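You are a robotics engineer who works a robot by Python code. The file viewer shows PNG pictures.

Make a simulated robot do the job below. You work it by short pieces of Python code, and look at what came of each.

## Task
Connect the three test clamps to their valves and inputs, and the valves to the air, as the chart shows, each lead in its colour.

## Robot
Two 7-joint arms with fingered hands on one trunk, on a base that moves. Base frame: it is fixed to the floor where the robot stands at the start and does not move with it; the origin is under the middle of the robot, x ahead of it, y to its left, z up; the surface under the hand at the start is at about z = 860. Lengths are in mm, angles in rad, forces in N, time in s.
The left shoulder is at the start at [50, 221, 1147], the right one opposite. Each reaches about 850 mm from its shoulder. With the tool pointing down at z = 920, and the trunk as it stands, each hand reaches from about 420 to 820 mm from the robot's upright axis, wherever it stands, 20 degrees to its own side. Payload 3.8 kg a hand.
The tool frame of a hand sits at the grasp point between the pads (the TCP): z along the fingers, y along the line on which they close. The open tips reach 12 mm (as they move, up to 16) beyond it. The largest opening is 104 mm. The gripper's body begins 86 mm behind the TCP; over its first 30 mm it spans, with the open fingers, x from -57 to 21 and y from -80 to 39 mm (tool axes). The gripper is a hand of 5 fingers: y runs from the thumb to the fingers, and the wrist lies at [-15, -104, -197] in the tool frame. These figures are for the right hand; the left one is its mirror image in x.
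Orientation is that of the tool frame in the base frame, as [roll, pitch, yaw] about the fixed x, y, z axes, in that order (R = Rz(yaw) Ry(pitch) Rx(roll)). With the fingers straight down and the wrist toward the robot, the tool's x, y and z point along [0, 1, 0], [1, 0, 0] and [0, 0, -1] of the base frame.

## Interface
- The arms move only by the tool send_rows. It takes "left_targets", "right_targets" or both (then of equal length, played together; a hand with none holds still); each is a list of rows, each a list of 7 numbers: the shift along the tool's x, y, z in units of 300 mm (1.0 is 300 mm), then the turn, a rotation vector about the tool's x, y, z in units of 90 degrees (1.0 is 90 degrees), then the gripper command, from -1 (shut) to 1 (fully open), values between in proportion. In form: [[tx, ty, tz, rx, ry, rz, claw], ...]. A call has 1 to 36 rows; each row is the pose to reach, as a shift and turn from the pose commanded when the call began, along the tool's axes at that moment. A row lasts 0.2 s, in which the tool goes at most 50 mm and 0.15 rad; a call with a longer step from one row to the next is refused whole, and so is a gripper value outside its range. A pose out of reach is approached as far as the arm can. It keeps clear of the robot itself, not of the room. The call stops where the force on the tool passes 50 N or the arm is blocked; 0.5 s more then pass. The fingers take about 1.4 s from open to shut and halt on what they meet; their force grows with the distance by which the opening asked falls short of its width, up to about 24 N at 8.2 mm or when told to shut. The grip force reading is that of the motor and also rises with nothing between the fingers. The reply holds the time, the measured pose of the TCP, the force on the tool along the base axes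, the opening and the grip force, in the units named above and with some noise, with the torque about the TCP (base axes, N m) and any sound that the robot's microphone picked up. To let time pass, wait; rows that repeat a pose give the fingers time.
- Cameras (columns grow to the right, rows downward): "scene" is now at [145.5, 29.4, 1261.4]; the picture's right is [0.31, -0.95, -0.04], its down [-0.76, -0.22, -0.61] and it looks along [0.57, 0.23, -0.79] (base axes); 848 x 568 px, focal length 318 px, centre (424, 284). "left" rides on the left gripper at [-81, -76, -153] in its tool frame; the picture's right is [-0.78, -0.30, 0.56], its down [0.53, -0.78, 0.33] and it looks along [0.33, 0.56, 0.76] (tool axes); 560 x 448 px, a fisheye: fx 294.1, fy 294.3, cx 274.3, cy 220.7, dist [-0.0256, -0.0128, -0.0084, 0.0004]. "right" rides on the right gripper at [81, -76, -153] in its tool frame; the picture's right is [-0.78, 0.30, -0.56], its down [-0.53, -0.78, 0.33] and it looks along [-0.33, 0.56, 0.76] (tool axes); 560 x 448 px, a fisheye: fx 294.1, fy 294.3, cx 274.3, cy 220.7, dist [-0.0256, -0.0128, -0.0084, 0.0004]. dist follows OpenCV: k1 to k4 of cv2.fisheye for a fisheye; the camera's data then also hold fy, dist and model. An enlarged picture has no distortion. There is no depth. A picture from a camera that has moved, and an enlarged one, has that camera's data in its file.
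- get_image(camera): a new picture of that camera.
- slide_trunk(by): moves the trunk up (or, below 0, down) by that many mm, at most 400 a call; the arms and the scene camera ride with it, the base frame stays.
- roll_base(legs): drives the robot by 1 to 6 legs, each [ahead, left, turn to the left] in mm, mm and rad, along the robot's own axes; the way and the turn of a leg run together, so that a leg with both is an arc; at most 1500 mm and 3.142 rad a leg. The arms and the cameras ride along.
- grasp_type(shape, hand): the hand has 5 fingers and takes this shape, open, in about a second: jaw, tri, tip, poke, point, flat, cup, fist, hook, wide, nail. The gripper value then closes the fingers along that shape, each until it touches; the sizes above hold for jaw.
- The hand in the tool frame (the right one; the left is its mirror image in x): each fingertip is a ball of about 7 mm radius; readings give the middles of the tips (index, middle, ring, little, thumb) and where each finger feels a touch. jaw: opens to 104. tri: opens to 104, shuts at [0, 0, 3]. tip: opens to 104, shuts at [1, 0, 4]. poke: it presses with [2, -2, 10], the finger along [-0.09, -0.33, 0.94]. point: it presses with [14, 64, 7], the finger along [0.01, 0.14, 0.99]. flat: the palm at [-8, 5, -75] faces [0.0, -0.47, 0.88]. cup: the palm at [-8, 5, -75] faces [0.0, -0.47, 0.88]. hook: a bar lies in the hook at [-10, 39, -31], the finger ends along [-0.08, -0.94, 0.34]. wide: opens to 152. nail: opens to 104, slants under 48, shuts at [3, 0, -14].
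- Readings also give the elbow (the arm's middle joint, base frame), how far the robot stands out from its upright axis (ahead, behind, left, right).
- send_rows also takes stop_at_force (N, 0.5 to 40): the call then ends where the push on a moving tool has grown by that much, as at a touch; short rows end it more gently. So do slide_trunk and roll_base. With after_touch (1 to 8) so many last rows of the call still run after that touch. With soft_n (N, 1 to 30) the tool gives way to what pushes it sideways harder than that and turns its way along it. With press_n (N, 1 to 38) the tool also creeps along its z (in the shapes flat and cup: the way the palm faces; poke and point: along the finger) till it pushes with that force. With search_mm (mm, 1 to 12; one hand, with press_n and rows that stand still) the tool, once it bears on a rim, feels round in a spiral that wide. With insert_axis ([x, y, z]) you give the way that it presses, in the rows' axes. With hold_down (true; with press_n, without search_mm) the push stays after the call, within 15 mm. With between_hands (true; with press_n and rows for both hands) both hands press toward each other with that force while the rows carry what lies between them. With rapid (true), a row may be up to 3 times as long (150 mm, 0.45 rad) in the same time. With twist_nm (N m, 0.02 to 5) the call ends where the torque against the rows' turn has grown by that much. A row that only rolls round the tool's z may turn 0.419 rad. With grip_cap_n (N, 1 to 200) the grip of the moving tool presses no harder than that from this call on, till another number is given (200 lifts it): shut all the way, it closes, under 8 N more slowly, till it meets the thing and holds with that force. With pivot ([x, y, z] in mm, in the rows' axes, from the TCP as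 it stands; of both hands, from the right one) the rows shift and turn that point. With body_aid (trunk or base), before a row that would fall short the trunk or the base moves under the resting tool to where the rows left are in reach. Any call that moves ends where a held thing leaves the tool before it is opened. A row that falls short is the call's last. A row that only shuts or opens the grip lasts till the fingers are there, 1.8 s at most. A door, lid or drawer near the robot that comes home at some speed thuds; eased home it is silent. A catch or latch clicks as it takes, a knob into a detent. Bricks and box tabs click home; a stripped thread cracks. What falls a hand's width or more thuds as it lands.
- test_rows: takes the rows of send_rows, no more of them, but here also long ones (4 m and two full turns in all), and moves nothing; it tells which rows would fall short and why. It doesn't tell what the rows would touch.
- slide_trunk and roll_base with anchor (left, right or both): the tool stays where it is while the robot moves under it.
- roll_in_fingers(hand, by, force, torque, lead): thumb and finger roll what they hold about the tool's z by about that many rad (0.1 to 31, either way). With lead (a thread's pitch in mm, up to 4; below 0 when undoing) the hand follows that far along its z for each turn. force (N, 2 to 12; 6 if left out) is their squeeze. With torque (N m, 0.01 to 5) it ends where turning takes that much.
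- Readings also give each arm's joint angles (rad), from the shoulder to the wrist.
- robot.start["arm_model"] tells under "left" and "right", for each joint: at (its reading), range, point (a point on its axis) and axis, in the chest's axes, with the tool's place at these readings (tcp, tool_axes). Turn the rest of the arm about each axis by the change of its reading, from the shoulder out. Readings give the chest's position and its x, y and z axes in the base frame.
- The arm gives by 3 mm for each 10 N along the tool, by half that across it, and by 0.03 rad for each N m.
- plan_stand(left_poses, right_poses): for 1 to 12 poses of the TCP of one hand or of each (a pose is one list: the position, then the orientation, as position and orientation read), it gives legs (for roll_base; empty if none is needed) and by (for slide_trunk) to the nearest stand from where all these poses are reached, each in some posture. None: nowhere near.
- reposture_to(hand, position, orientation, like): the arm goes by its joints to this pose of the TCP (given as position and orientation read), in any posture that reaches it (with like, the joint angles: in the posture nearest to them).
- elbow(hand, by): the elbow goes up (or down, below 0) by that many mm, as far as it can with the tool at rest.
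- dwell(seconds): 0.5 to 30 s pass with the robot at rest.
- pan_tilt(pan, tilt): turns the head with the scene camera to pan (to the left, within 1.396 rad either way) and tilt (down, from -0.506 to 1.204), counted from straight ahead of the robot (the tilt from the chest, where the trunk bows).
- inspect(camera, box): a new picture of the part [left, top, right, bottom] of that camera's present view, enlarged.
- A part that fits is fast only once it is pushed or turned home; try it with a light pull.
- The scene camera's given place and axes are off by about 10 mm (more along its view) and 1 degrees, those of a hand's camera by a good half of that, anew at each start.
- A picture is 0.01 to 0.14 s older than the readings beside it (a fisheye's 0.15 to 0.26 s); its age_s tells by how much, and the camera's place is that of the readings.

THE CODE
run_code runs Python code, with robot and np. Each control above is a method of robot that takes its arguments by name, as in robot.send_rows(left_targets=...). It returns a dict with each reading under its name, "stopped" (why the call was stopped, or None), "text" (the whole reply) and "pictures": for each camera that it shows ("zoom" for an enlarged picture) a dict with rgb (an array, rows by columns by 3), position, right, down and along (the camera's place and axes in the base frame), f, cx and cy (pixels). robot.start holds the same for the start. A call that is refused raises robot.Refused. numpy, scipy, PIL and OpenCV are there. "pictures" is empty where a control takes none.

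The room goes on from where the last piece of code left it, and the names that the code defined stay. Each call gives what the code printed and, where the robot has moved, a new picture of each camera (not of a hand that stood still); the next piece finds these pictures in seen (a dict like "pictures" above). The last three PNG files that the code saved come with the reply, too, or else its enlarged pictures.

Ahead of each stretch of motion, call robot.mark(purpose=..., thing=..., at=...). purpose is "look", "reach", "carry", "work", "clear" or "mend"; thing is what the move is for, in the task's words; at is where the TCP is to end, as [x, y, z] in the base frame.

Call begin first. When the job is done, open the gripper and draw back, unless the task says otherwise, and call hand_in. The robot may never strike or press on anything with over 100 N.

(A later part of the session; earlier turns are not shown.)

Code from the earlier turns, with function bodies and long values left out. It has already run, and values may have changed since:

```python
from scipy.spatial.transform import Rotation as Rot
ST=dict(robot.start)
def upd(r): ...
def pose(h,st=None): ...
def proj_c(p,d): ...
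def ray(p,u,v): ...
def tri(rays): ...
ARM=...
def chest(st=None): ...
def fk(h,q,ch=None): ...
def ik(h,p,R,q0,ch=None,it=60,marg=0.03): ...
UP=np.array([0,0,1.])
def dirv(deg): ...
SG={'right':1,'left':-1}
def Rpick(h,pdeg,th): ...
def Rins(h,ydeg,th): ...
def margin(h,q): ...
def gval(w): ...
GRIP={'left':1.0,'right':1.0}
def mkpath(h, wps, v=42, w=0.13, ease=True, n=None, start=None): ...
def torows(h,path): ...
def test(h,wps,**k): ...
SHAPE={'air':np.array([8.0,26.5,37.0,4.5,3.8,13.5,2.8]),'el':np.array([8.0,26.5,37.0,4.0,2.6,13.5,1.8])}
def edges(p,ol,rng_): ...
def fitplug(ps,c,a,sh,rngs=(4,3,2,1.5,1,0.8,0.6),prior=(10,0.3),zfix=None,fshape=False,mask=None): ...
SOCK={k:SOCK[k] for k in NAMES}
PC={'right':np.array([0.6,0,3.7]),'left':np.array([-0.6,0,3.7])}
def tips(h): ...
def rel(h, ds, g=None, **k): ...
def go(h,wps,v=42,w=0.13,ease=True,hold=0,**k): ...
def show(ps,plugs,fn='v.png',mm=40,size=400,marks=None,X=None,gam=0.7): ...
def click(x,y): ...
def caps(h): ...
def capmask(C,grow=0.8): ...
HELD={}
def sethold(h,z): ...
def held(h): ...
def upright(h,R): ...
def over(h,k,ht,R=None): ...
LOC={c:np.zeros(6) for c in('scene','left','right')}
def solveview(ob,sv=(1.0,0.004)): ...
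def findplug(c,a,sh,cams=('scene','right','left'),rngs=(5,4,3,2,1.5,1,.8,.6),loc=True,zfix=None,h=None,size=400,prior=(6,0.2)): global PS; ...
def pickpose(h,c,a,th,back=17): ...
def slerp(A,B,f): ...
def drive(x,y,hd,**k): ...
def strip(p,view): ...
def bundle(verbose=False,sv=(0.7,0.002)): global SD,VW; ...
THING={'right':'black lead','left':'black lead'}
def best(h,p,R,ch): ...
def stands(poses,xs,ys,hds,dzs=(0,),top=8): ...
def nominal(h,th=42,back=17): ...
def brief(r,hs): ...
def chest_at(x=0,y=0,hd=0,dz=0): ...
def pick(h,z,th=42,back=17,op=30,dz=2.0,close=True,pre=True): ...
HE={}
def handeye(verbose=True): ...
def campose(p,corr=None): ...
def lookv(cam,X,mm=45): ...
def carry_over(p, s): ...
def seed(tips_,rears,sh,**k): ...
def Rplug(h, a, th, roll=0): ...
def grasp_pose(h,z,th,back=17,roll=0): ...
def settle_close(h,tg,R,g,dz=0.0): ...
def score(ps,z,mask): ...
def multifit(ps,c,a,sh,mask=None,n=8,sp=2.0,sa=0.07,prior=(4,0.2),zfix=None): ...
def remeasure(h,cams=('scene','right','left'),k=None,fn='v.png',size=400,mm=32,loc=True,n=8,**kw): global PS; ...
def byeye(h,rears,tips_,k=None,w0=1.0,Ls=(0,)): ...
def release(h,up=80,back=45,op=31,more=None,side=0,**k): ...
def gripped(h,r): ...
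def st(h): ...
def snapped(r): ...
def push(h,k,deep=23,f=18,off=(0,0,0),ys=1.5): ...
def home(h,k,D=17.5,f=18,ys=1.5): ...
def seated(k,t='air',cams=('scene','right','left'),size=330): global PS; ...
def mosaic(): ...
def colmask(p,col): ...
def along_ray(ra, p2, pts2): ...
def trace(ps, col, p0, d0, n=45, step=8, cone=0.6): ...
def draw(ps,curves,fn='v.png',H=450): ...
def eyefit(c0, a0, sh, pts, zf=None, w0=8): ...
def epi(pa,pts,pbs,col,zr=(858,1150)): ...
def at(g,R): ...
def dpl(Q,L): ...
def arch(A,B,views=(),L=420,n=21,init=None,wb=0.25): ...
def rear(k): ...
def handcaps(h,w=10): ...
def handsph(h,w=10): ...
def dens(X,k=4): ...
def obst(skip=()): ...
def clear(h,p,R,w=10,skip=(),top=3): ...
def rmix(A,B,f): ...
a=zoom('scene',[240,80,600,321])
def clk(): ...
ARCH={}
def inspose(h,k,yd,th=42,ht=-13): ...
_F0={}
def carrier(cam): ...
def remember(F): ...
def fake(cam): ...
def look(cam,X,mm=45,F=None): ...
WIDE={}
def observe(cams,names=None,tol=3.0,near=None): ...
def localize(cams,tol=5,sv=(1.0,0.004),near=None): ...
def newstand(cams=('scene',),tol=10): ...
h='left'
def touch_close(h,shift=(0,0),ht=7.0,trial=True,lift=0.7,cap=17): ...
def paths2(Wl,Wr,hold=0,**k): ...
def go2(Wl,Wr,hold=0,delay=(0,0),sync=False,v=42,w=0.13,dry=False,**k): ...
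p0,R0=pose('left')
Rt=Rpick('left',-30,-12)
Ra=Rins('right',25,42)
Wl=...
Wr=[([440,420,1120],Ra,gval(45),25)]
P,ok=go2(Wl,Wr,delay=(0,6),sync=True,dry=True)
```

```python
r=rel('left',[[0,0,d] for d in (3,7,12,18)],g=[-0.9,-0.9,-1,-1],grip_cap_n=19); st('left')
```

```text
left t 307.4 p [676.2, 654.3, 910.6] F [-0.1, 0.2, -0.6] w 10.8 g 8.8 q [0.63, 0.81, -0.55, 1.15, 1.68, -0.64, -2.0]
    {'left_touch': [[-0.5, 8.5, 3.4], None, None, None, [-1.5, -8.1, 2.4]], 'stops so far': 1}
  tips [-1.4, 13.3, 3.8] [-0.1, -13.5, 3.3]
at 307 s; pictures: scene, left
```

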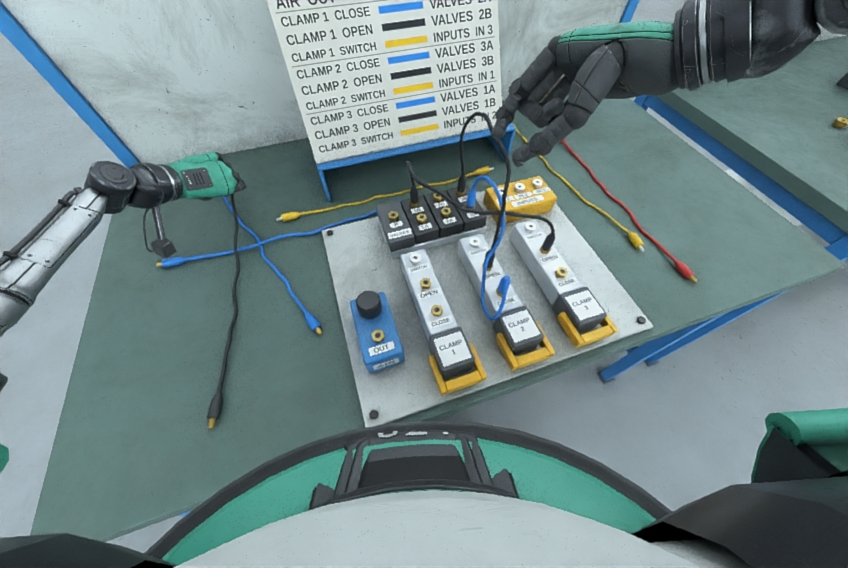

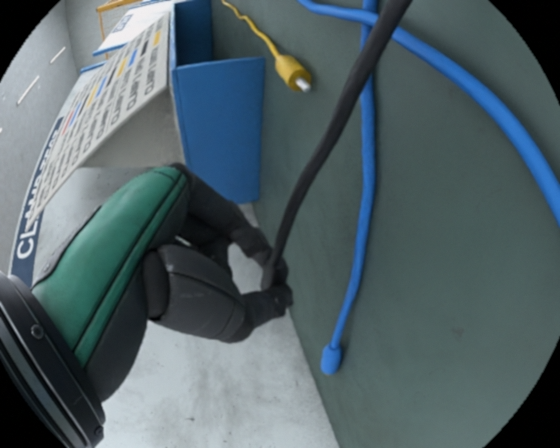

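```python
clk(); p0,R0=pose('left')
Wl=[([640,648,1000],rmix(R0,Rt,0.15),-1,28),([575,630,1130],rmix(R0,Rt,0.45),-1,36),([490,590,1320],rmix(R0,Rt,0.85),-1,33),([452,560,1440],Rt,-1,24),([445,550,1540],Rt,-1,20)]
r=go2(Wl,Wr,delay=(0,6),sync=True,hold=2); st('left'); clk()
```

```text
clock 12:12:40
left t 313.2 p [445.8, 549.0, 1541.2] F [-0.2, 0.8, -0.6] w 11.8 g 8.4 q [1.17, 1.21, -0.16, 1.82, 2.37, -0.93, -2.05]
right t 313.2 p [438.9, 420.7, 1117.6] F [-0.3, 0.4, 0.1] w 42.7 g 0.1 q [1.62, 0.58, -1.59, 1.83, 1.57, -0.63, 0.98]
    {'left_touch': [[-1.8, 8.5, 3.9], None, None, None, [-3.4, -8.2, 3.1]], 'stops so far': 1}
  tips [-1.1, 12.2, 3.8] [-3.8, -12.5, 3.1]
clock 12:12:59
at 313 s; pictures: scene, right, left
```

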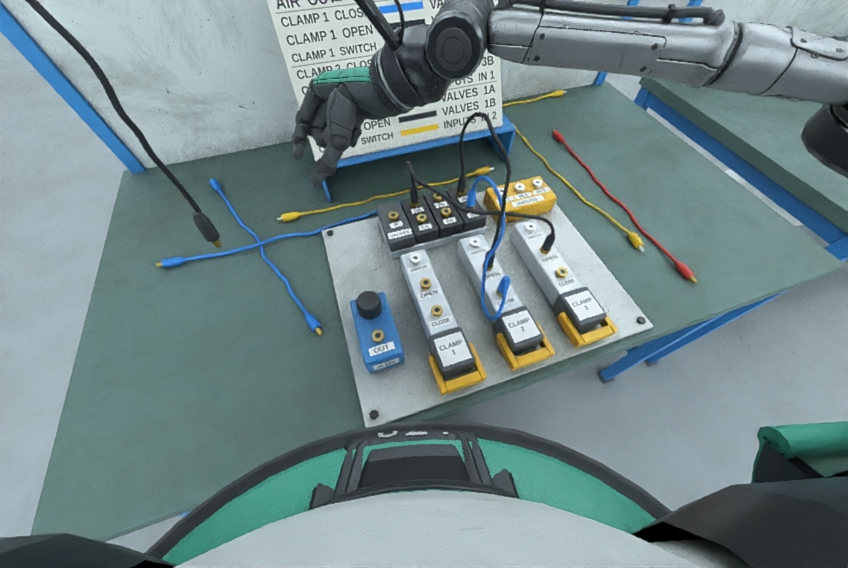

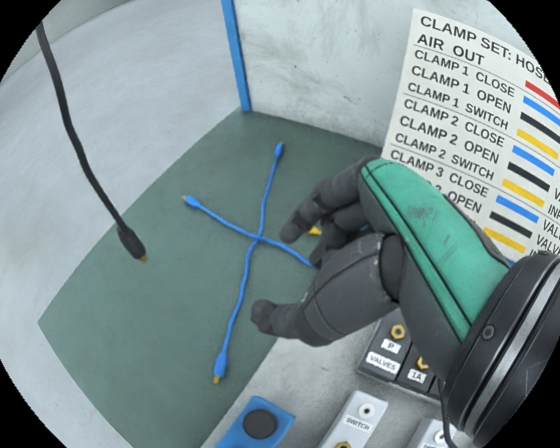

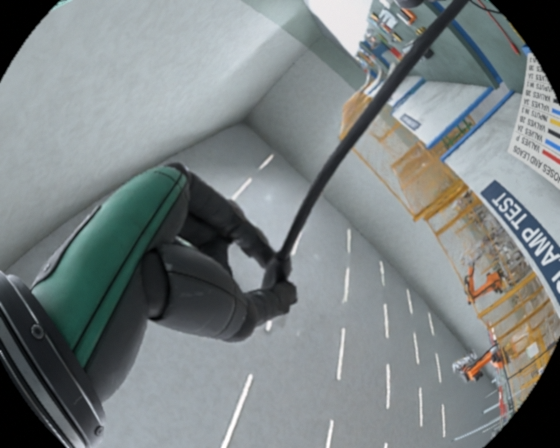

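```python
clk()
def sp(cam):
    p=dict(seen[cam]); p['cam']=cam
    if cam!='scene': p['tool']=pose(cam); p['bytool']=True
    return p
S_,R_=sp('scene'),sp('right')
tp=tri([ray(S_,218,245),ray(R_,145,260)]); rr=tri([ray(S_,199,215),ray(R_,123,229)]); print(tp,rr)
a0=tp[0]-rr[0]; a0/=np.linalg.norm(a0); c0=(tp[0]+rr[0])/2+12*a0
LOC['right']=np.zeros(6); LOC['scene']=np.zeros(6)
PS=[lookv(c_,c0-10*a0,mm=60) for c_ in ('scene','right','scene','right')]
show(PS,[(c0,a0,SHAPE['air'])],mm=55,size=300); clk()
```

```text
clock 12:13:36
(array([ 377.12,  551.16, 1055.15]), [3.0353718861763346, 3.0353718861764203]) (array([ 379.19,  546.67, 1107.02]), [4.637141041933678, 4.637141041933644])
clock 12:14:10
at 318 s; pictures: v.png
```

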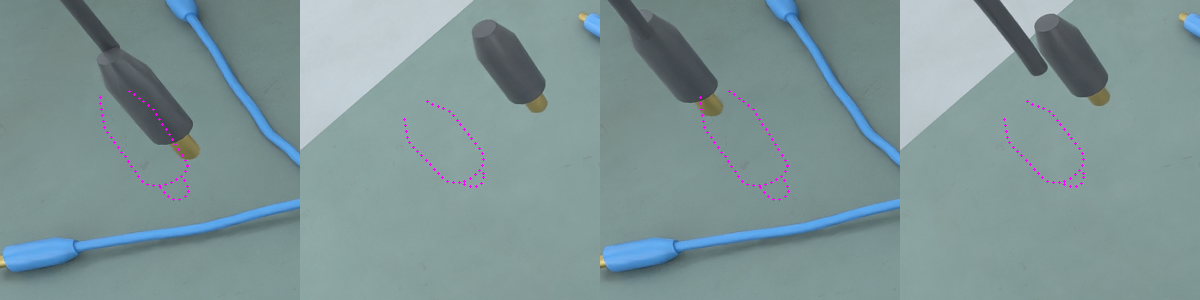

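```python
clk(); r=upd(robot.dwell(seconds=4)); clk()
PS=[lookv(c_,c0+[20,0,25],mm=60) for c_ in ('scene','scene','scene','right')]
show(PS,[(c0,a0,SHAPE['air'])],mm=55,size=300,X=c0+[20,0,25]); clk()
```

```text
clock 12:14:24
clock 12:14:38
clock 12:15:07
at 325 s; pictures: scene, v.png
```

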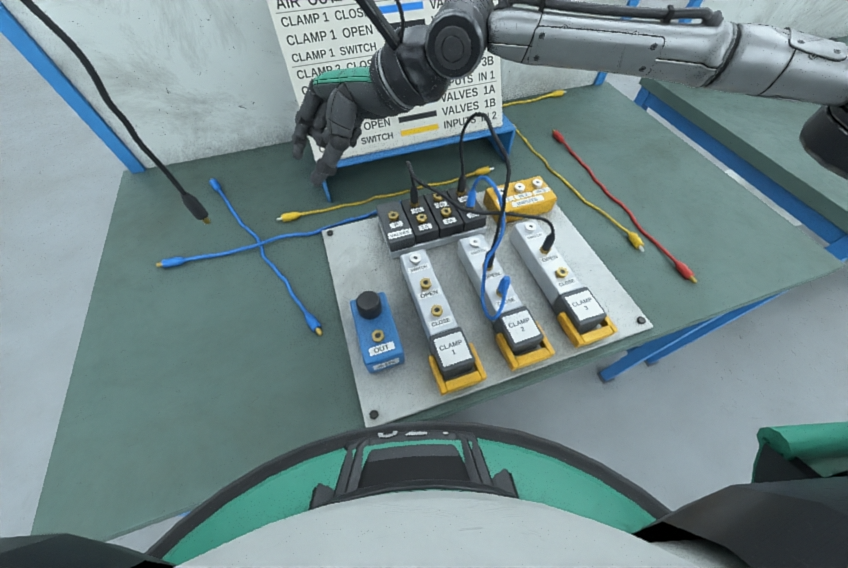

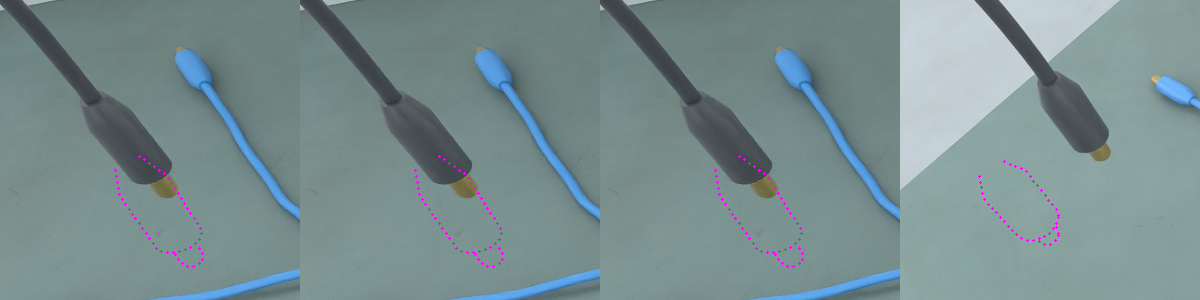

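```python
clk()
c0,a0=seed([(167,191),(1101,155)],[(92,97),(1047,80)],SHAPE['air'])
z=fitplug([PS[0],PS[3]],c0,a0,SHAPE['air'],rngs=(3,2,1.5,1,.8,.6),prior=(4,0.2)); print(z[0],z[1],z[3])
def airpose(h,z,yd,th=41,back=17):
    R=Rins(h,yd,th); a=z[1]/np.linalg.norm(z[1]); ax=np.cross(-UP,a); R=Rot.from_rotvec(ax/max(np.linalg.norm(ax),1e-9)*np.arcsin(min(np.linalg.norm(ax),1))).as_matrix()@R
    g=z[0]-back*a; return g-R@PC[h],R,g
h='right'; tg,Rg,g=airpose(h,z,25); hh=SG[h]*np.cross(UP,dirv(25))
W=[(tg-45*hh,Rg,gval(36),28),(tg,Rg,gval(32),13)]
print(PC, tg); tx=test(h,W); print(tx[:200])
if tx.startswith('every'):
    robot.mark(purpose='reach',thing='black lead',at=tg.tolist())
    r=go(h,W,hold=2,grip_cap_n=200)
    z=findplug(z[0],z[1],SHAPE['air'],cams=('scene','right'),h=h,loc=False); print(tips(h).mean(0),z[0]-17*z[1])
clk()
```

```text
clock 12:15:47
tip (array([ 413.72,  566.79, 1058.57]), [0.001169603569421138, 0.0011696035692178742]) rear (array([ 413.34,  566.02, 1107.52]), [0.10129111508212056, 0.1012911150821922]) len 49.0
[ 414.31  567.01 1070.49] [ 0.01  0.   -1.  ] [(176, 0.11), (149, 0.14)]
{'right': array([0.6, 0. , 3.7]), 'left': array([-0.6,  0. ,  3.7])} [ 415.4   564.31 1089.88]
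every row is in reach
right fingertips at the last pose, as now bent (base frame): [[441.0, 578.0, 1088.0], [428.0, 528.0, 1121.0], [433.0, 510.0, 1116.0], [437.0, 498.0, 1114.0], [388.0, 552.0, 1088.
right t 327.2 p [416.5, 564.1, 1091.3] F [0.5, -0.1, 0.4] w 31.5 g 0.0 q [1.61, 0.16, -1.64, 1.62, 1.22, -0.61, 1.38]
    {'left_touch': [[-0.7, 7.9, 4.3], None, None, None, [-1.2, -7.0, 3.0]], 'stops so far': 1}
  err [ 1.1  -0.21  1.42] [-0.05 -0.06 -0.1 ]
face [ 414.44  563.94 1067.44] axis [-0.01 -0.07 -1.  ] deg -96.4 [(46, 0.11), (89, 0.14)]
[ 415.69  565.65 1088.84] [ 414.57  565.07 1084.41]
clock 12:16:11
at 327 s; pictures: scene, right, v.png
```

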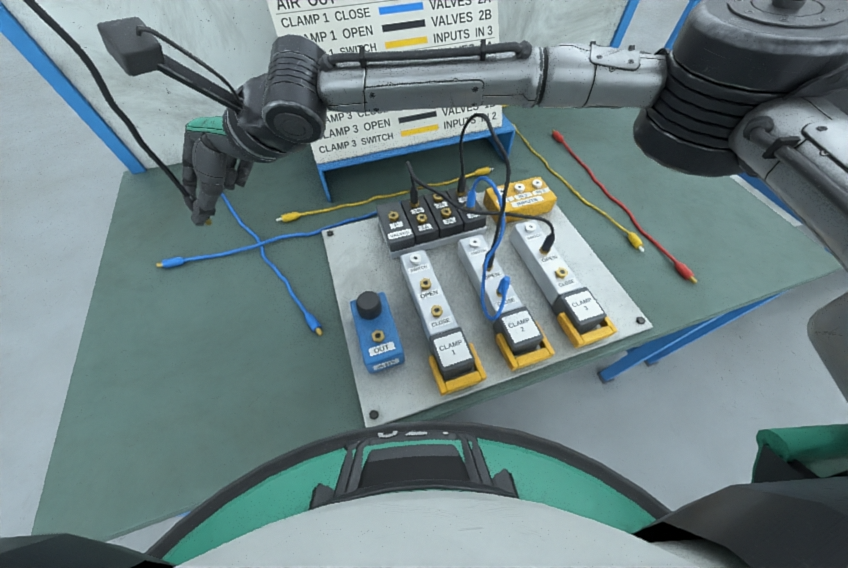

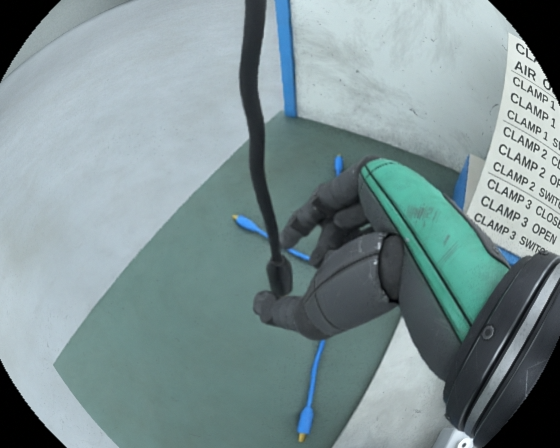

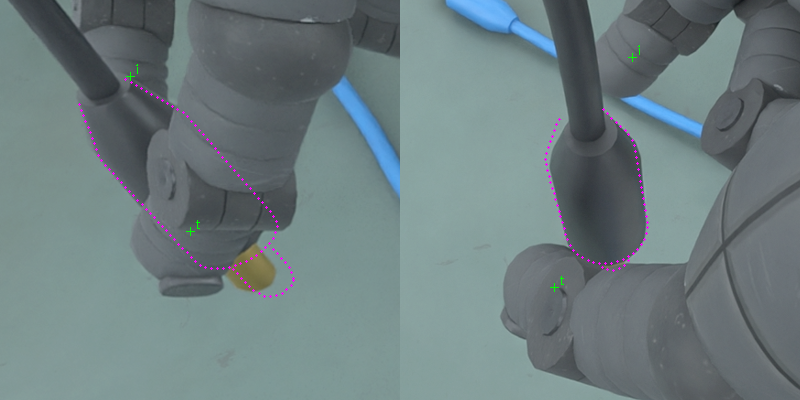

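```python
clk()
zo=(np.array([414.31,567.01,1070.49]),np.array([0.008,0,-1.]),SHAPE['air'])
z=fitplug([PS[1]],zo[0],zo[1],SHAPE['air'],rngs=(2,1.5,1,.8,.6),prior=(1.5,0.01),mask=capmask(caps(h))); print(z[0],z[1],z[3])
e=(z[0]-17*z[1])-tips(h).mean(0); print('shift',e)
if np.abs(e).max()<4.5:
    r=rel(h,[e*0.6,e,e,e],g=[gval(26),gval(22),-1,-1],grip_cap_n=19); st(h)
    HELD[h]=nominal(h,41,17)+(SHAPE['air'],)
    z=remeasure(h,cams=('right','scene'),loc=False,n=3)
clk()
```

```text
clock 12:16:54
[ 414.12  563.84 1068.  ] [-0.   -0.01 -1.  ] [(97, 0.04)]
shift [-1.57 -1.69 -3.84]
right t 329.5 p [415.2, 562.0, 1087.6] F [0.3, -0.3, -0.1] w 16.8 g 19.2 q [1.6, 0.16, -1.65, 1.64, 1.21, -0.6, 1.39]
    {'left_touch': [[-0.7, 7.7, 3.9], None, None, None, [-1.0, -7.4, 2.8]], 'right_touch': [[0.4, 8.5, 3.8], None, None, None, [0.1, -6.5, 2.7]], 'stops so far': 1}
  tips [1.0, 12.3, 2.6] [0.6, -11.5, 0.7]
scores [(84, 0.0), (84, 0.4), (81, 0.1)]
tool face [-10.17   3.78  17.27] axis [-0.66  0.03  0.75] | base axis [ 0.04  0.01 -1.  ] fit [(67, 0.05), (70, 0.05)]
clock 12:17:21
at 330 s; pictures: scene, right, v.png
```

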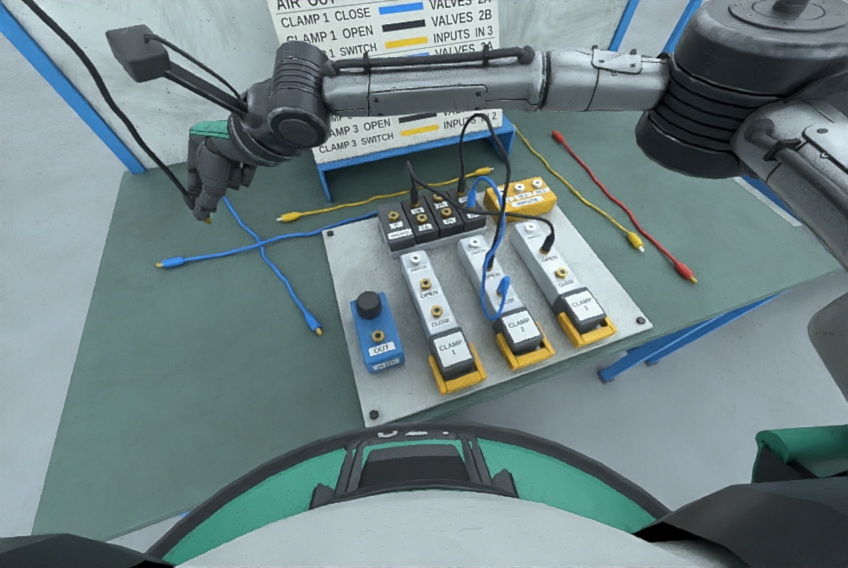

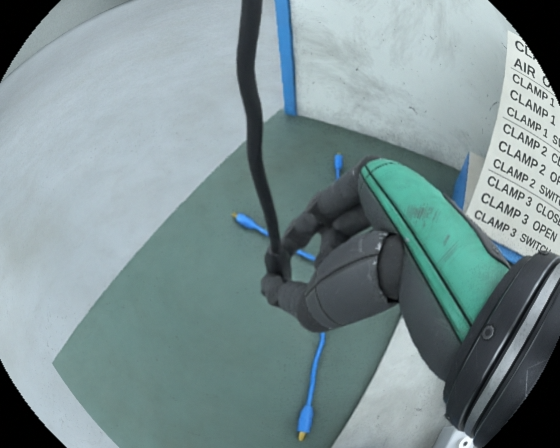

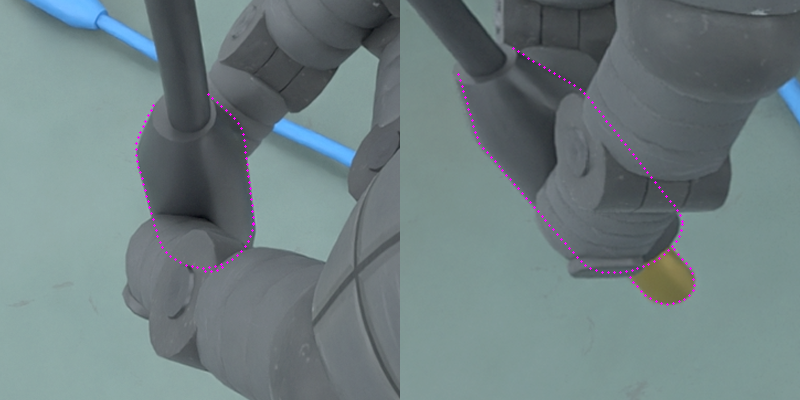

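```python
clk()
vA=[(218,233),(200,205),(172,172),(155,185),(170,220),(215,255),(265,288),(330,298),(400,308),(460,320),(495,345)]
vW=[(243,50),(238,20),(260,35),(300,70),(380,118),(450,137),(600,148),(670,163),(690,190)]
ARCH['O3-1B']=arch(rear('O3'),rear('1B'),[(a,vA),(WIDE['scene'],vW)],wb=0.15)
bA=[(345,230),(350,280),(357,330),(352,370),(328,405),(320,470),(320,520),(330,543),(350,500),(358,455)]
bW=[(432,65),(440,35),(465,20),(500,45),(525,110),(530,190),(500,250),(472,290),(465,380),(475,455),(500,477),(525,440),(540,370)]
t_=np.linspace(0,1,22)[:,None]; K=np.array([rear('3A'),[510,170,1020],[450,175,1020],[380,180,975],[300,175,950],[285,165,965],rear('C2')]); L_=np.r_[0,np.cumsum(np.linalg.norm(np.diff(K,axis=0),axis=1))]
ini=np.stack([np.interp(t_[:,0]*L_[-1],L_,K[:,i]) for i in range(3)],1)
ARCH['3A-C2']=arch(rear('3A'),rear('C2'),[(a,bA),(WIDE['scene'],bW)],init=ini,wb=0.12)
ARCH['O2-3B']=np.array([[390,169,955],[392,161,1019],[405,159,1082],[443,170,1127],[504,175,1118],[550,175,1075],[584,175,1022],[577,178,961.]])
for k,X in ARCH.items(): print(k,np.round(X[::2]).astype(int).tolist())
draw([a,WIDE['scene']],[ARCH['O3-1B'],ARCH['3A-C2']],H=380)
HELD['right']=(np.array([-10.5,1,17]),np.array([-0.66,0.03,0.75]),SHAPE['air'])
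for yd in (10,25,40): print('O1',yd,clear('right',*inspose('right','O1',yd),skip=('O1',)))
for yd in (-5,-15,-25): print('2B',yd,clear('left',*inspose('left','2B',yd),skip=('2B',)))
pr,Rr=over('right','O1',14,Rins('right',28,41)); Rw=Rins('left',-10,41); pl,Rl=pose('left')
Wr=[([400,440,1070],Rr,-1,35),(pr+[0,25,60],Rr,-1,30),(pr,Rr,-1,18)]
Wl=[([460,530,1420],rmix(Rl,Rw,0.35),-1,35),([490,480,1260],rmix(Rl,Rw,0.8),-1,35),([500,450,1170],Rw,-1,30)]
P,ok=go2(Wl,Wr,sync=True,dry=True)
print([int(np.linalg.norm(x[0]-y[0])) for x,y in zip(P['left'],P['right'])]); clk()
```

```text
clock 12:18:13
O3-1B [[410, 56, 955], [421, 82, 984], [426, 122, 994], [429, 163, 1001], [431, 204, 1009], [445, 235, 1029], [468, 256, 1057], [487, 284, 1055], [494, 276, 1018], [508, 263, 982], [542, 264, 967]]
3A-C2 [[531, 170, 961], [519, 168, 999], [487, 162, 1022], [447, 159, 1027], [411, 157, 1012], [389, 162, 979], [374, 185, 949], [346, 191, 922], [311, 192, 902], [291, 177, 921], [318, 165, 946]]
O2-3B [[390, 169, 955], [405, 159, 1082], [504, 175, 1118], [584, 175, 1022]]
O1 10 {'O2-3B': ('p', 1), '3A-C2': ('p', 2), 'O2': ('p', 14)}
O1 25 {'O2-3B': ('p', -10), '3A-C2': ('p', 0), 'O3-1B': ('p', 7)}
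O1 40 {'O2-3B': ('w', -38), '3A-C2': ('w', -11), 'O3-1B': ('p', -8)}
2B -5 {'O3-1B': ('t', -17), '1B': ('k', 4), 'nut2A': ('t', 25)}
2B -15 {'O3-1B': ('t', -18), '1B': ('t', 7), 'nut2A': ('t', 26)}
2B -25 {'O3-1B': ('t', -17), '1B': ('t', 0), 'nut2A': ('t', 27)}
23 rows every row is in reach
left 
[447, 434, 422, 411, 401, 391, 383, 377, 371, 365, 360, 356, 353, 350, 348, 345, 340, 333, 324, 314, 305, 299, 296]
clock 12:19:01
at 330 s; pictures: scene, v.png
```

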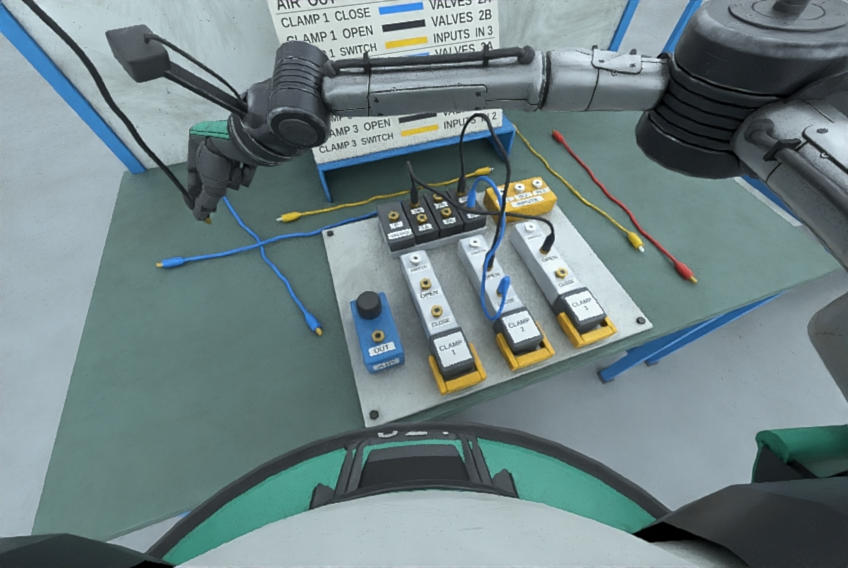

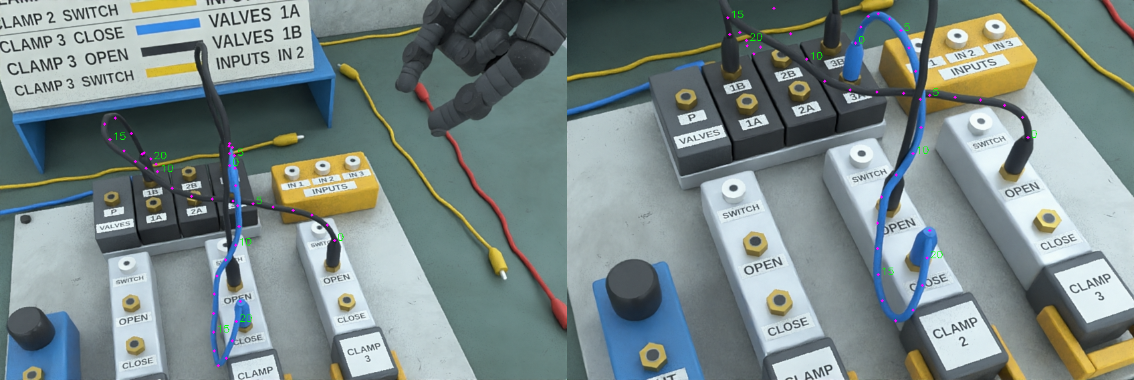

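```python
clk()
pr,Rr=over('right','O1',12,Rins('right',10,41))
Wr=[([385,440,1075],Rr,-1,35),(pr+[-8,30,65],Rr,-1,30),(pr,Rr,-1,18)]
P,ok=go2(Wl,Wr,sync=True,dry=True)
def rm(h,k,cams=('scene','right','left'),n=4,**kw):
    localize(list(cams),near=SOCK[k]); return remeasure(h,cams=cams,k=k,loc=False,n=n,size=360,**kw)
if ok:
    robot.mark(purpose='carry',thing='black lead',at=pr.tolist())
    r=go2(Wl,Wr,sync=True,hold=2); st('left'); st('right'); clk()
    z=rm('right','O1')
clk()
```

```text
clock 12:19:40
23 rows every row is in reach
left 
left t 334.7 p [501.9, 450.4, 1167.6] F [-0.3, 0.4, -0.2] w 13.1 g 8.9 q [-0.51, 2.09, 0.51, 1.98, 2.29, -0.42, 0.54]
right t 334.7 p [367.5, 277.1, 961.1] F [-0.4, 0.2, 0.0] w 16.6 g 18.7 q [1.39, 1.09, -1.86, 2.2, 0.78, -0.38, 1.49]
    {'left_touch': [[-0.8, 8.5, 3.9], None, None, None, [-0.1, -6.5, 3.4]], 'right_touch': [[0.3, 9.3, 2.5], None, None, None, [-0.1, -5.5, 2.0]], 'stops so far': 1}
  tips [-0.5, 12.9, 3.2] [0.4, -13.7, 2.3]
  tips [1.0, 12.3, 2.6] [0.6, -11.5, 0.7]
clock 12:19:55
scene n=9 was 0.17 now 0.12/0.23 ; right n=1 ; left n=10 was 1.02 now 0.13/0.28
scores [(81, 0.0), (78, 0.9), (76, 1.7), (73, 0.7)]
tool face [-9.21  0.94 15.8 ] axis [-0.67 -0.02  0.74] | base axis [-0.04 -0.02 -1.  ] fit [(88, 0.1), (30, 0.2), (96, 0.1)]
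tip - socket [-2.06 -2.47 11.99]
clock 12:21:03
at 335 s; pictures: scene, right, left, v.png
```

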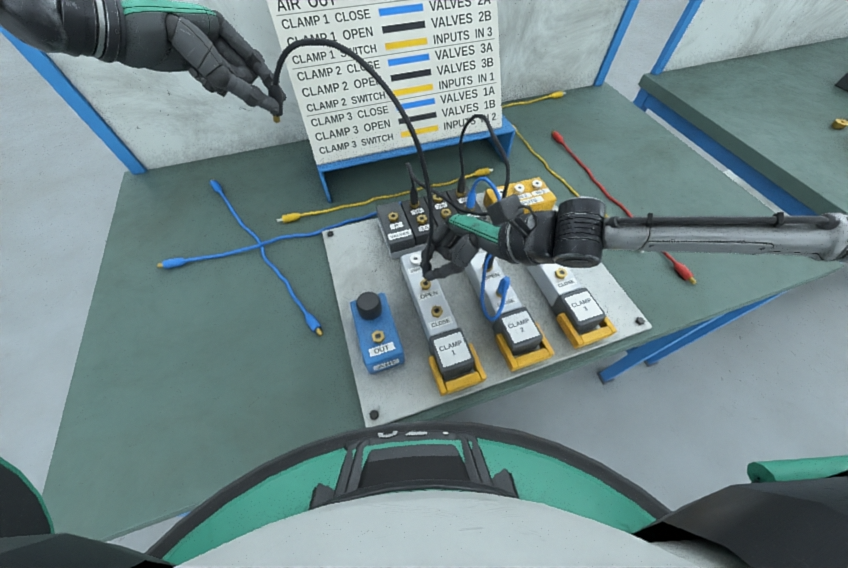

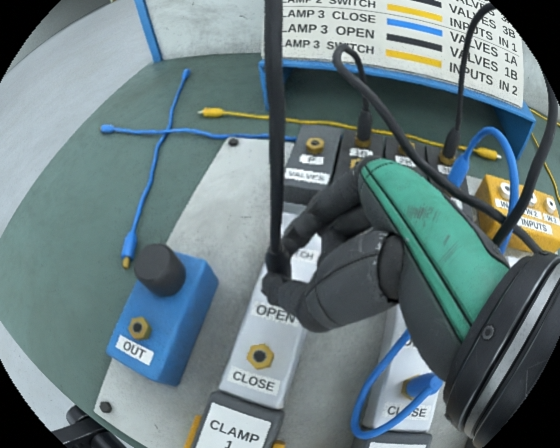

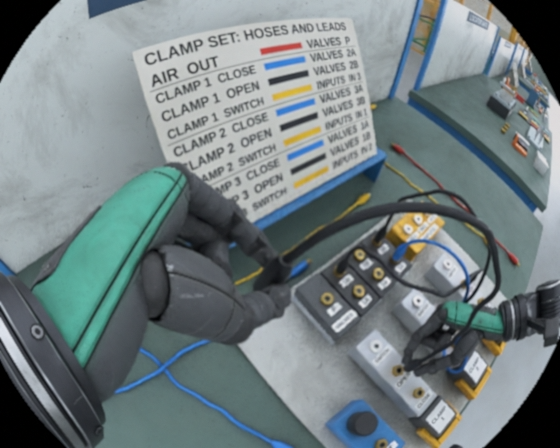

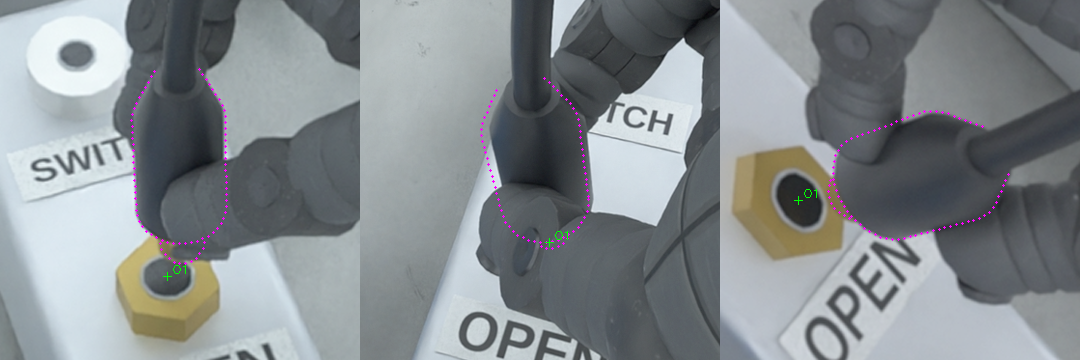

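```python
clk(); r=push('right','O1'); 
def seat(k,t='air',cams=('scene',)):
    global PS
    S=SOCK[k]; PS=[p for p in [lookv(c_,S+[0,0,15],mm=50) for c_ in cams] if p is not None]
    show(PS,[(S.copy(),-UP,SHAPE[t])],X=S+[0,0,15],size=330,mm=34,marks={'r':S+[0,0,37]})
seat('O1',cams=('scene','left')); clk()
```

```text
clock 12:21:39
right t 336.9 p [368.6, 281.5, 945.4] F [0.9, -1.1, 2.0] w 16.9 g 18.8 q [1.26, 1.09, -1.79, 2.17, 0.61, -0.33, 1.57]
    {'left_touch': [[-1.3, 9.1, 4.5], None, None, None, [-0.9, -7.4, 2.9]], 'right_touch': [[1.2, 8.5, 2.1], None, None, None, [1.2, -5.6, 1.6]], 'stops so far': 1}
  tip-socket by reading [ 0.42  2.73 -3.62]
right t 338.9 p [368.5, 281.0, 931.9] F [1.2, -2.9, 14.2] w 17.4 g 18.7 q [1.2, 1.08, -1.77, 2.14, 0.56, -0.31, 1.58]
    {'left_touch': [[-0.7, 8.8, 4.1], None, None, None, [-1.1, -7.2, 3.3]], 'right_touch': [[1.4, 10.1, 2.9], None, None, None, [2.2, -6.3, 1.0]], 'heard': 'snap', 'stops so far': 1}
  tip-socket by reading [  0.56   2.4  -17.09] HEARD snap torque [0.0, -0.03, 0.04]
  tips [1.0, 12.3, 2.6] [2.3, -11.0, 1.3]
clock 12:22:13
at 339 s; pictures: scene, right, v.png
```

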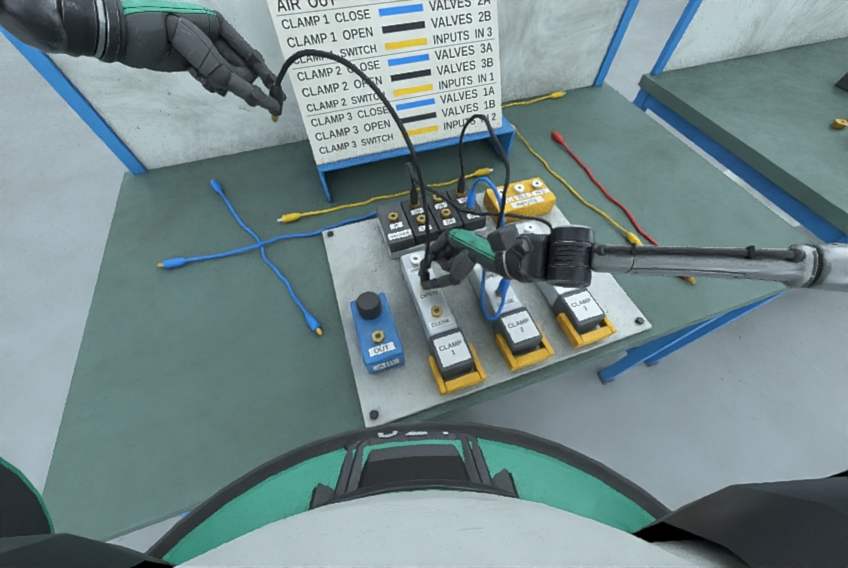

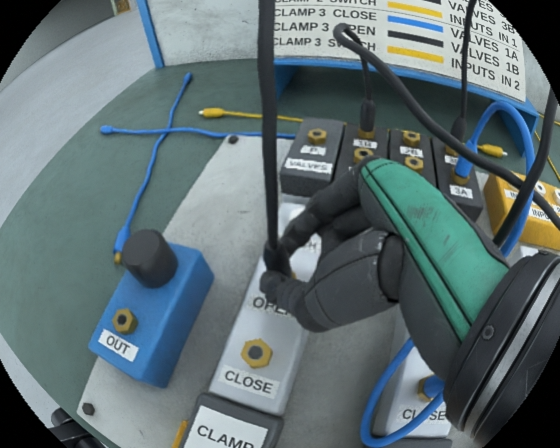

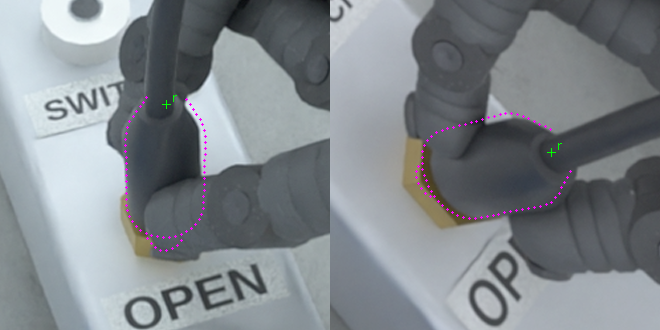

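```python
clk(); LOC['left']=np.zeros(6)
z=remeasure('left',cams=('scene','left'),loc=False,n=6,size=330)
def camuv(h,p,R,X):
    o,Rc=HE[h]; c=p+R@o; d=(R@Rc).T@(np.array(X,float)-c); return np.round(proj_c(_F0[h][0],d)),round(np.linalg.norm(d))
for p_,yd in (([380,120,1170],0),([380,120,1170],-15),([420,80,1170],0),([440,90,1180],10),([450,60,1180],20)):
    R_=Rins('right',yd,42); print(p_,yd,camuv('right',np.array(p_,float),R_,SOCK['2B']+[0,0,20]),round(best('right',p_,R_,chest())[0],2))
clk()
```

```text
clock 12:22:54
scores [(-11, 0.0), (-13, 3.5), (-14, 3.4), (-17, 8.9), (-20, 2.7)]
tool face [ 8.97 -5.92 16.03] axis [ 0.71 -0.24  0.66] | base axis [-0.22  0.15 -0.96] fit [(71, 0.2), (38, 0.11)]
[380, 120, 1170] 0 (array([264., 221.]), 494) 0.24
[380, 120, 1170] -15 (array([232., 232.]), 492) 0.08
[420, 80, 1170] 0 (array([233., 236.]), 488) 0.45
[440, 90, 1180] 10 (array([254., 242.]), 485) 0.63
[450, 60, 1180] 20 (array([255., 233.]), 495) 0.73
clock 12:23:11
at 339 s; pictures: v.png
```

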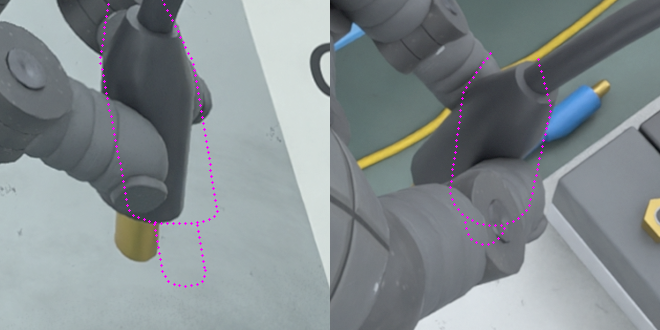

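```python
clk(); HELD['left']=nominal('left',62,16)+(SHAPE['air'],)
c,a_,sh=held('left'); c,a_,sh=eyefit(c,a_,sh,[(135,253,13),(165,22,-37),(538,83,-37)],w0=4)
z=multifit(PS,c,a_,sh,mask=capmask(caps('left')),n=3); sethold('left',z); print(HELD['left'][:2],z[1],z[3]); show(PS,[z[:3]],X=z[0]-8*z[1],size=330,mm=32); clk()
```

```text
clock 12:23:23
eye [ 502.81  454.9  1148.44] [ 0.1   0.45 -0.89] 77.4 res 0.68
scores [(105, 0.0), (105, 0.7), (105, 0.3)]
(array([15.41,  0.06, 10.6 ]), array([0.92, 0.04, 0.4 ])) [ 0.11  0.42 -0.9 ] [(128, 0.07), (64, 0.1)]
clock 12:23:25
at 339 s; pictures: v.png
```

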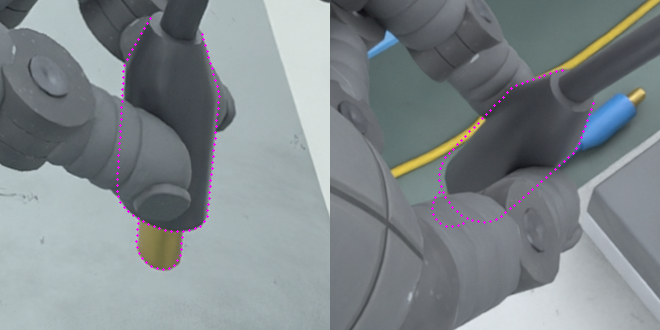

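```python
clk()
Ro=Rins('right',0,42)
r=release('right',up=70,back=22,side=-28,more=[([345,215,1150],None,gval(31),35),([425,70,1190],Ro,gval(31),35)])
h='left'; Rl=Rins('left',-12,41); c,a_,sh=HELD[h]; pt=SOCK['2B']+[0,0,16]-Rl@(c+13*a_)
W=[([560,330,1150],Rl,-1,30),(pt+[25,5,110],Rl,-1,28),(pt+[10,0,45],Rl,-1,20),(pt,Rl,-1,12)]
print(clear(h,pt-[0,0,19],Rl,skip=('2B',))); tx=test(h,W); print(tx[:200])
if tx.startswith('every'):
    robot.mark(purpose='carry',thing='black lead',at=pt.tolist())
    r=go(h,W,hold=2); st(h); clk()
    z=rm(h,'2B',n=7)
clk()
```

```text
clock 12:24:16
right t 343.9 p [422.2, 71.2, 1192.5] F [-0.3, -0.1, -0.2] w 33.1 g 0.1 q [1.87, 1.53, -1.61, 2.03, 1.98, -0.88, 0.6]
    {'left_touch': [[-0.8, 8.7, 3.5], None, None, None, [-0.1, -7.4, 3.1]], 'stops so far': 1}
{'O3-1B': ('t', -11), '1B': ('k', 10), '3B': ('i', 17)}
left hand would fall short: row 8, 9, 10, 11, 12, 13, 14, 15, 16, 17, 18 (row 8: joint 1, 2 at its end (1 is at the shoulder); short by 13.0 mm and 0.0 rad; another posture of the arm reaches the last
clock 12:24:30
at 344 s; pictures: scene, right
```

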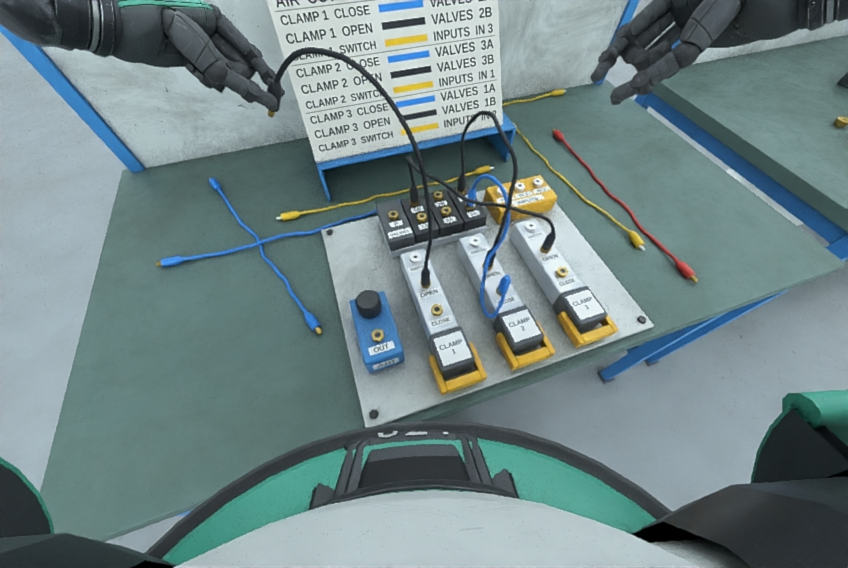

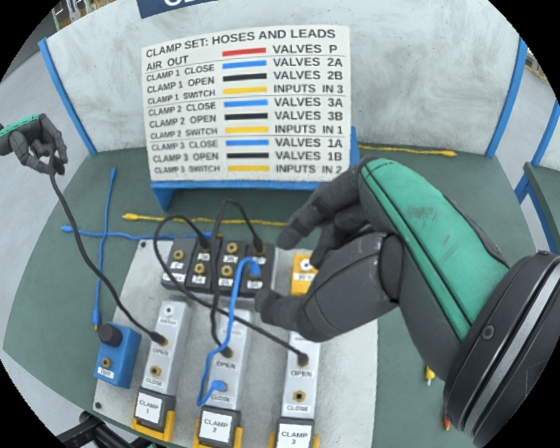

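```python
clk(); print(ARM['left']['lo'],ARM['left']['hi']); print(tx[:600])
q=np.array(ST['left_joint angles']); p0,R0=pose('left'); ch=chest(); print(q,ST['left_elbow'] if 'left_elbow' in ST else [k for k in ST if 'elbow' in k])
print('goal',best('left',pt,Rl,ch)); print('here',best('left',p0,R0,ch))
def jac(h,q,ch):
    p,R=fk(h,q,ch)[:2]; J=np.zeros((6,7))
    for i in range(7):
        d=np.zeros(7); d[i]=1e-5; p2,R2=fk(h,q+d,ch)[:2]; J[:3,i]=(p2-p)/1e-5/300; J[3:,i]=Rot.from_matrix(R2@R.T).as_rotvec()/1e-5
    return J
def selfm(h,q,ch,sg,n=60,ds=0.08):
    out=[]; prev=None
    for i in range(n):
        v=np.linalg.svd(jac(h,q,ch))[2][-1]
        if prev is None: v=v*sg*np.sign(v[0])
        elif v@prev<0: v=-v
        prev=v; q=q+ds*v; out.append((q.copy(),fk(h,q,ch)[2][3],margin(h,q).min()))
    return out
for sg in (1,-1):
    for q_,el,m in selfm('left',q,ch,sg)[::6]: print(sg,np.round(q_,2),np.round(el),round(m,2))
```

```text
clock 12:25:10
[-1.15 -0.4  -2.57  0.03 -2.86 -2.01 -3.  ] [2.97 2.57 2.57 2.51 2.86 2.01 3.  ]
left hand would fall short: row 8, 9, 10, 11, 12, 13, 14, 15, 16, 17, 18 (row 8: joint 1, 2 at its end (1 is at the shoulder); short by 13.0 mm and 0.0 rad; another posture of the arm reaches the last pose; with body_aid the robot looks for a place from which the rows are in reach)
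left fingertips at the last pose, as now bent (base frame): [[576.0, 212.0, 969.0], [572.0, 263.0, 1011.0], [573.0, 281.0, 1004.0], [574.0, 292.0, 1000.0], [552.0, 219.0, 970.0]]
[-0.49  2.09  0.51  1.98  2.29 -0.43  0.54] [160.2, 794.5, 1378.4]
goal (np.float64(0.8478563138642546), array([ 1.11,  0.45, -1.29,  1.41,  1.02, -0.62,  1.09]), array([ 291.91,  637.99, 1131.43]))
here (np.float64(0.5337451031044536), array([ 1.18,  1.21, -0.93,  1.98,  1.61, -0.92,  0.85]), array([ 181.92,  813.23, 1221.1 ]))
1 [-0.47  2.11  0.47  1.98  2.34 -0.41  0.51] [ 162.  793. 1385.] 0.45
1 [-0.37  2.23  0.32  1.98  2.67 -0.34  0.25] [ 159.  774. 1417.] 0.19
1 [-0.33  2.34  0.22  1.98  3.02 -0.31 -0.04] [ 158.  755. 1440.] -0.16
1 [-0.3   2.44  0.15  1.98  3.37 -0.31 -0.34] [ 158.  736. 1459.] -0.51
1 [-0.28  2.55  0.08  1.98  3.73 -0.35 -0.63] [ 158.  712. 1478.] -0.87
1 [-0.27  2.69 -0.01  1.98  4.08 -0.44 -0.89] [ 160.  676. 1498.] -1.22
1 [-0.29  2.91 -0.12  1.98  4.4  -0.61 -1.09] [ 164.  620. 1516.] -1.54
1 [-0.34  3.18 -0.27  1.98  4.65 -0.85 -1.16] [ 173.  544. 1518.] -1.79
1 [-0.44  3.46 -0.45  1.98  4.85 -1.12 -1.16] [ 185.  468. 1494.] -1.99
1 [-0.6   3.7  -0.67  1.98  5.03 -1.37 -1.1 ] [ 198.  406. 1450.] -2.17
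-1 [-0.52  2.07  0.54  1.98  2.24 -0.45  0.58] [ 163.  799. 1373.] 0.5
-1 [-0.73  1.95  0.82  1.98  2.   -0.56  0.73] [ 165.  813. 1335.] 0.42
-1 [-1.01  1.88  1.15  1.98  1.86 -0.66  0.8 ] [ 168.  819. 1303.] 0.14
-1 [-1.32  1.85  1.49  1.98  1.77 -0.74  0.83] [ 170.  821. 1278.] -0.17
-1 [-1.63  1.86  1.84  1.98  1.7  -0.82  0.85] [ 173.  821. 1254.] -0.48
-1 [-1.94  1.9   2.19  1.98  1.62 -0.91  0.86] [ 176.  817. 1226.] -0.78
-1 [-2.22  2.    2.53  1.98  1.52 -1.04  0.86] [ 182.  807. 1189.] -1.06
-1 [-2.42  2.19  2.83  1.98  1.38 -1.23  0.84] [ 191.  780. 1137.] -1.27
-1 [-2.51  2.46  3.05  1.98  1.2  -1.47  0.77] [ 205.  727. 1083.] -1.36
-1 [-2.52  2.76  3.22  1.98  0.99 -1.71  0.65] [ 220.  656. 1047.] -1.37
at 344 s; pictures: none, as the robot has not moved
```

```python
clk(); h='left'
pe=np.array([545,360,1170.]); qe,e_=ik(h,pe,Rl,np.array([1.15,1.0,-1.0,1.8,1.4,-0.8,0.9]),ch); print(qe,e_)
dmax=0;zmin=2000
for f in np.linspace(0,1,9):
    x,Rx=fk(h,q+f*(qe-q),ch)[:2]; d=np.linalg.norm(x-rear('O1')); dmax=max(dmax,d); zmin=min(zmin,x[2]); print(np.round(x),round(d),round(np.degrees(Rot.from_matrix(Rx@Rl.T).magnitude())))
print(dmax,zmin)
```

```text
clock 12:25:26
[ 1.28  0.86 -1.    1.77  1.43 -0.99  0.95] 0.00041520552063915547
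[ 502.  451. 1170.] 304 2
[ 519.  527. 1185.] 368 11
[ 525.  580. 1185.] 407 17
[ 529.  602. 1174.] 419 21
[ 536.  592. 1160.] 406 23
[ 544.  554. 1150.] 377 21
[ 551.  496. 1149.] 341 17
[ 552.  428. 1157.] 308 10
[ 545.  360. 1170.] 288 0
418.6351615398982 1148.7193629982464
at 344 s; pictures: none, as the robot has not moved
```

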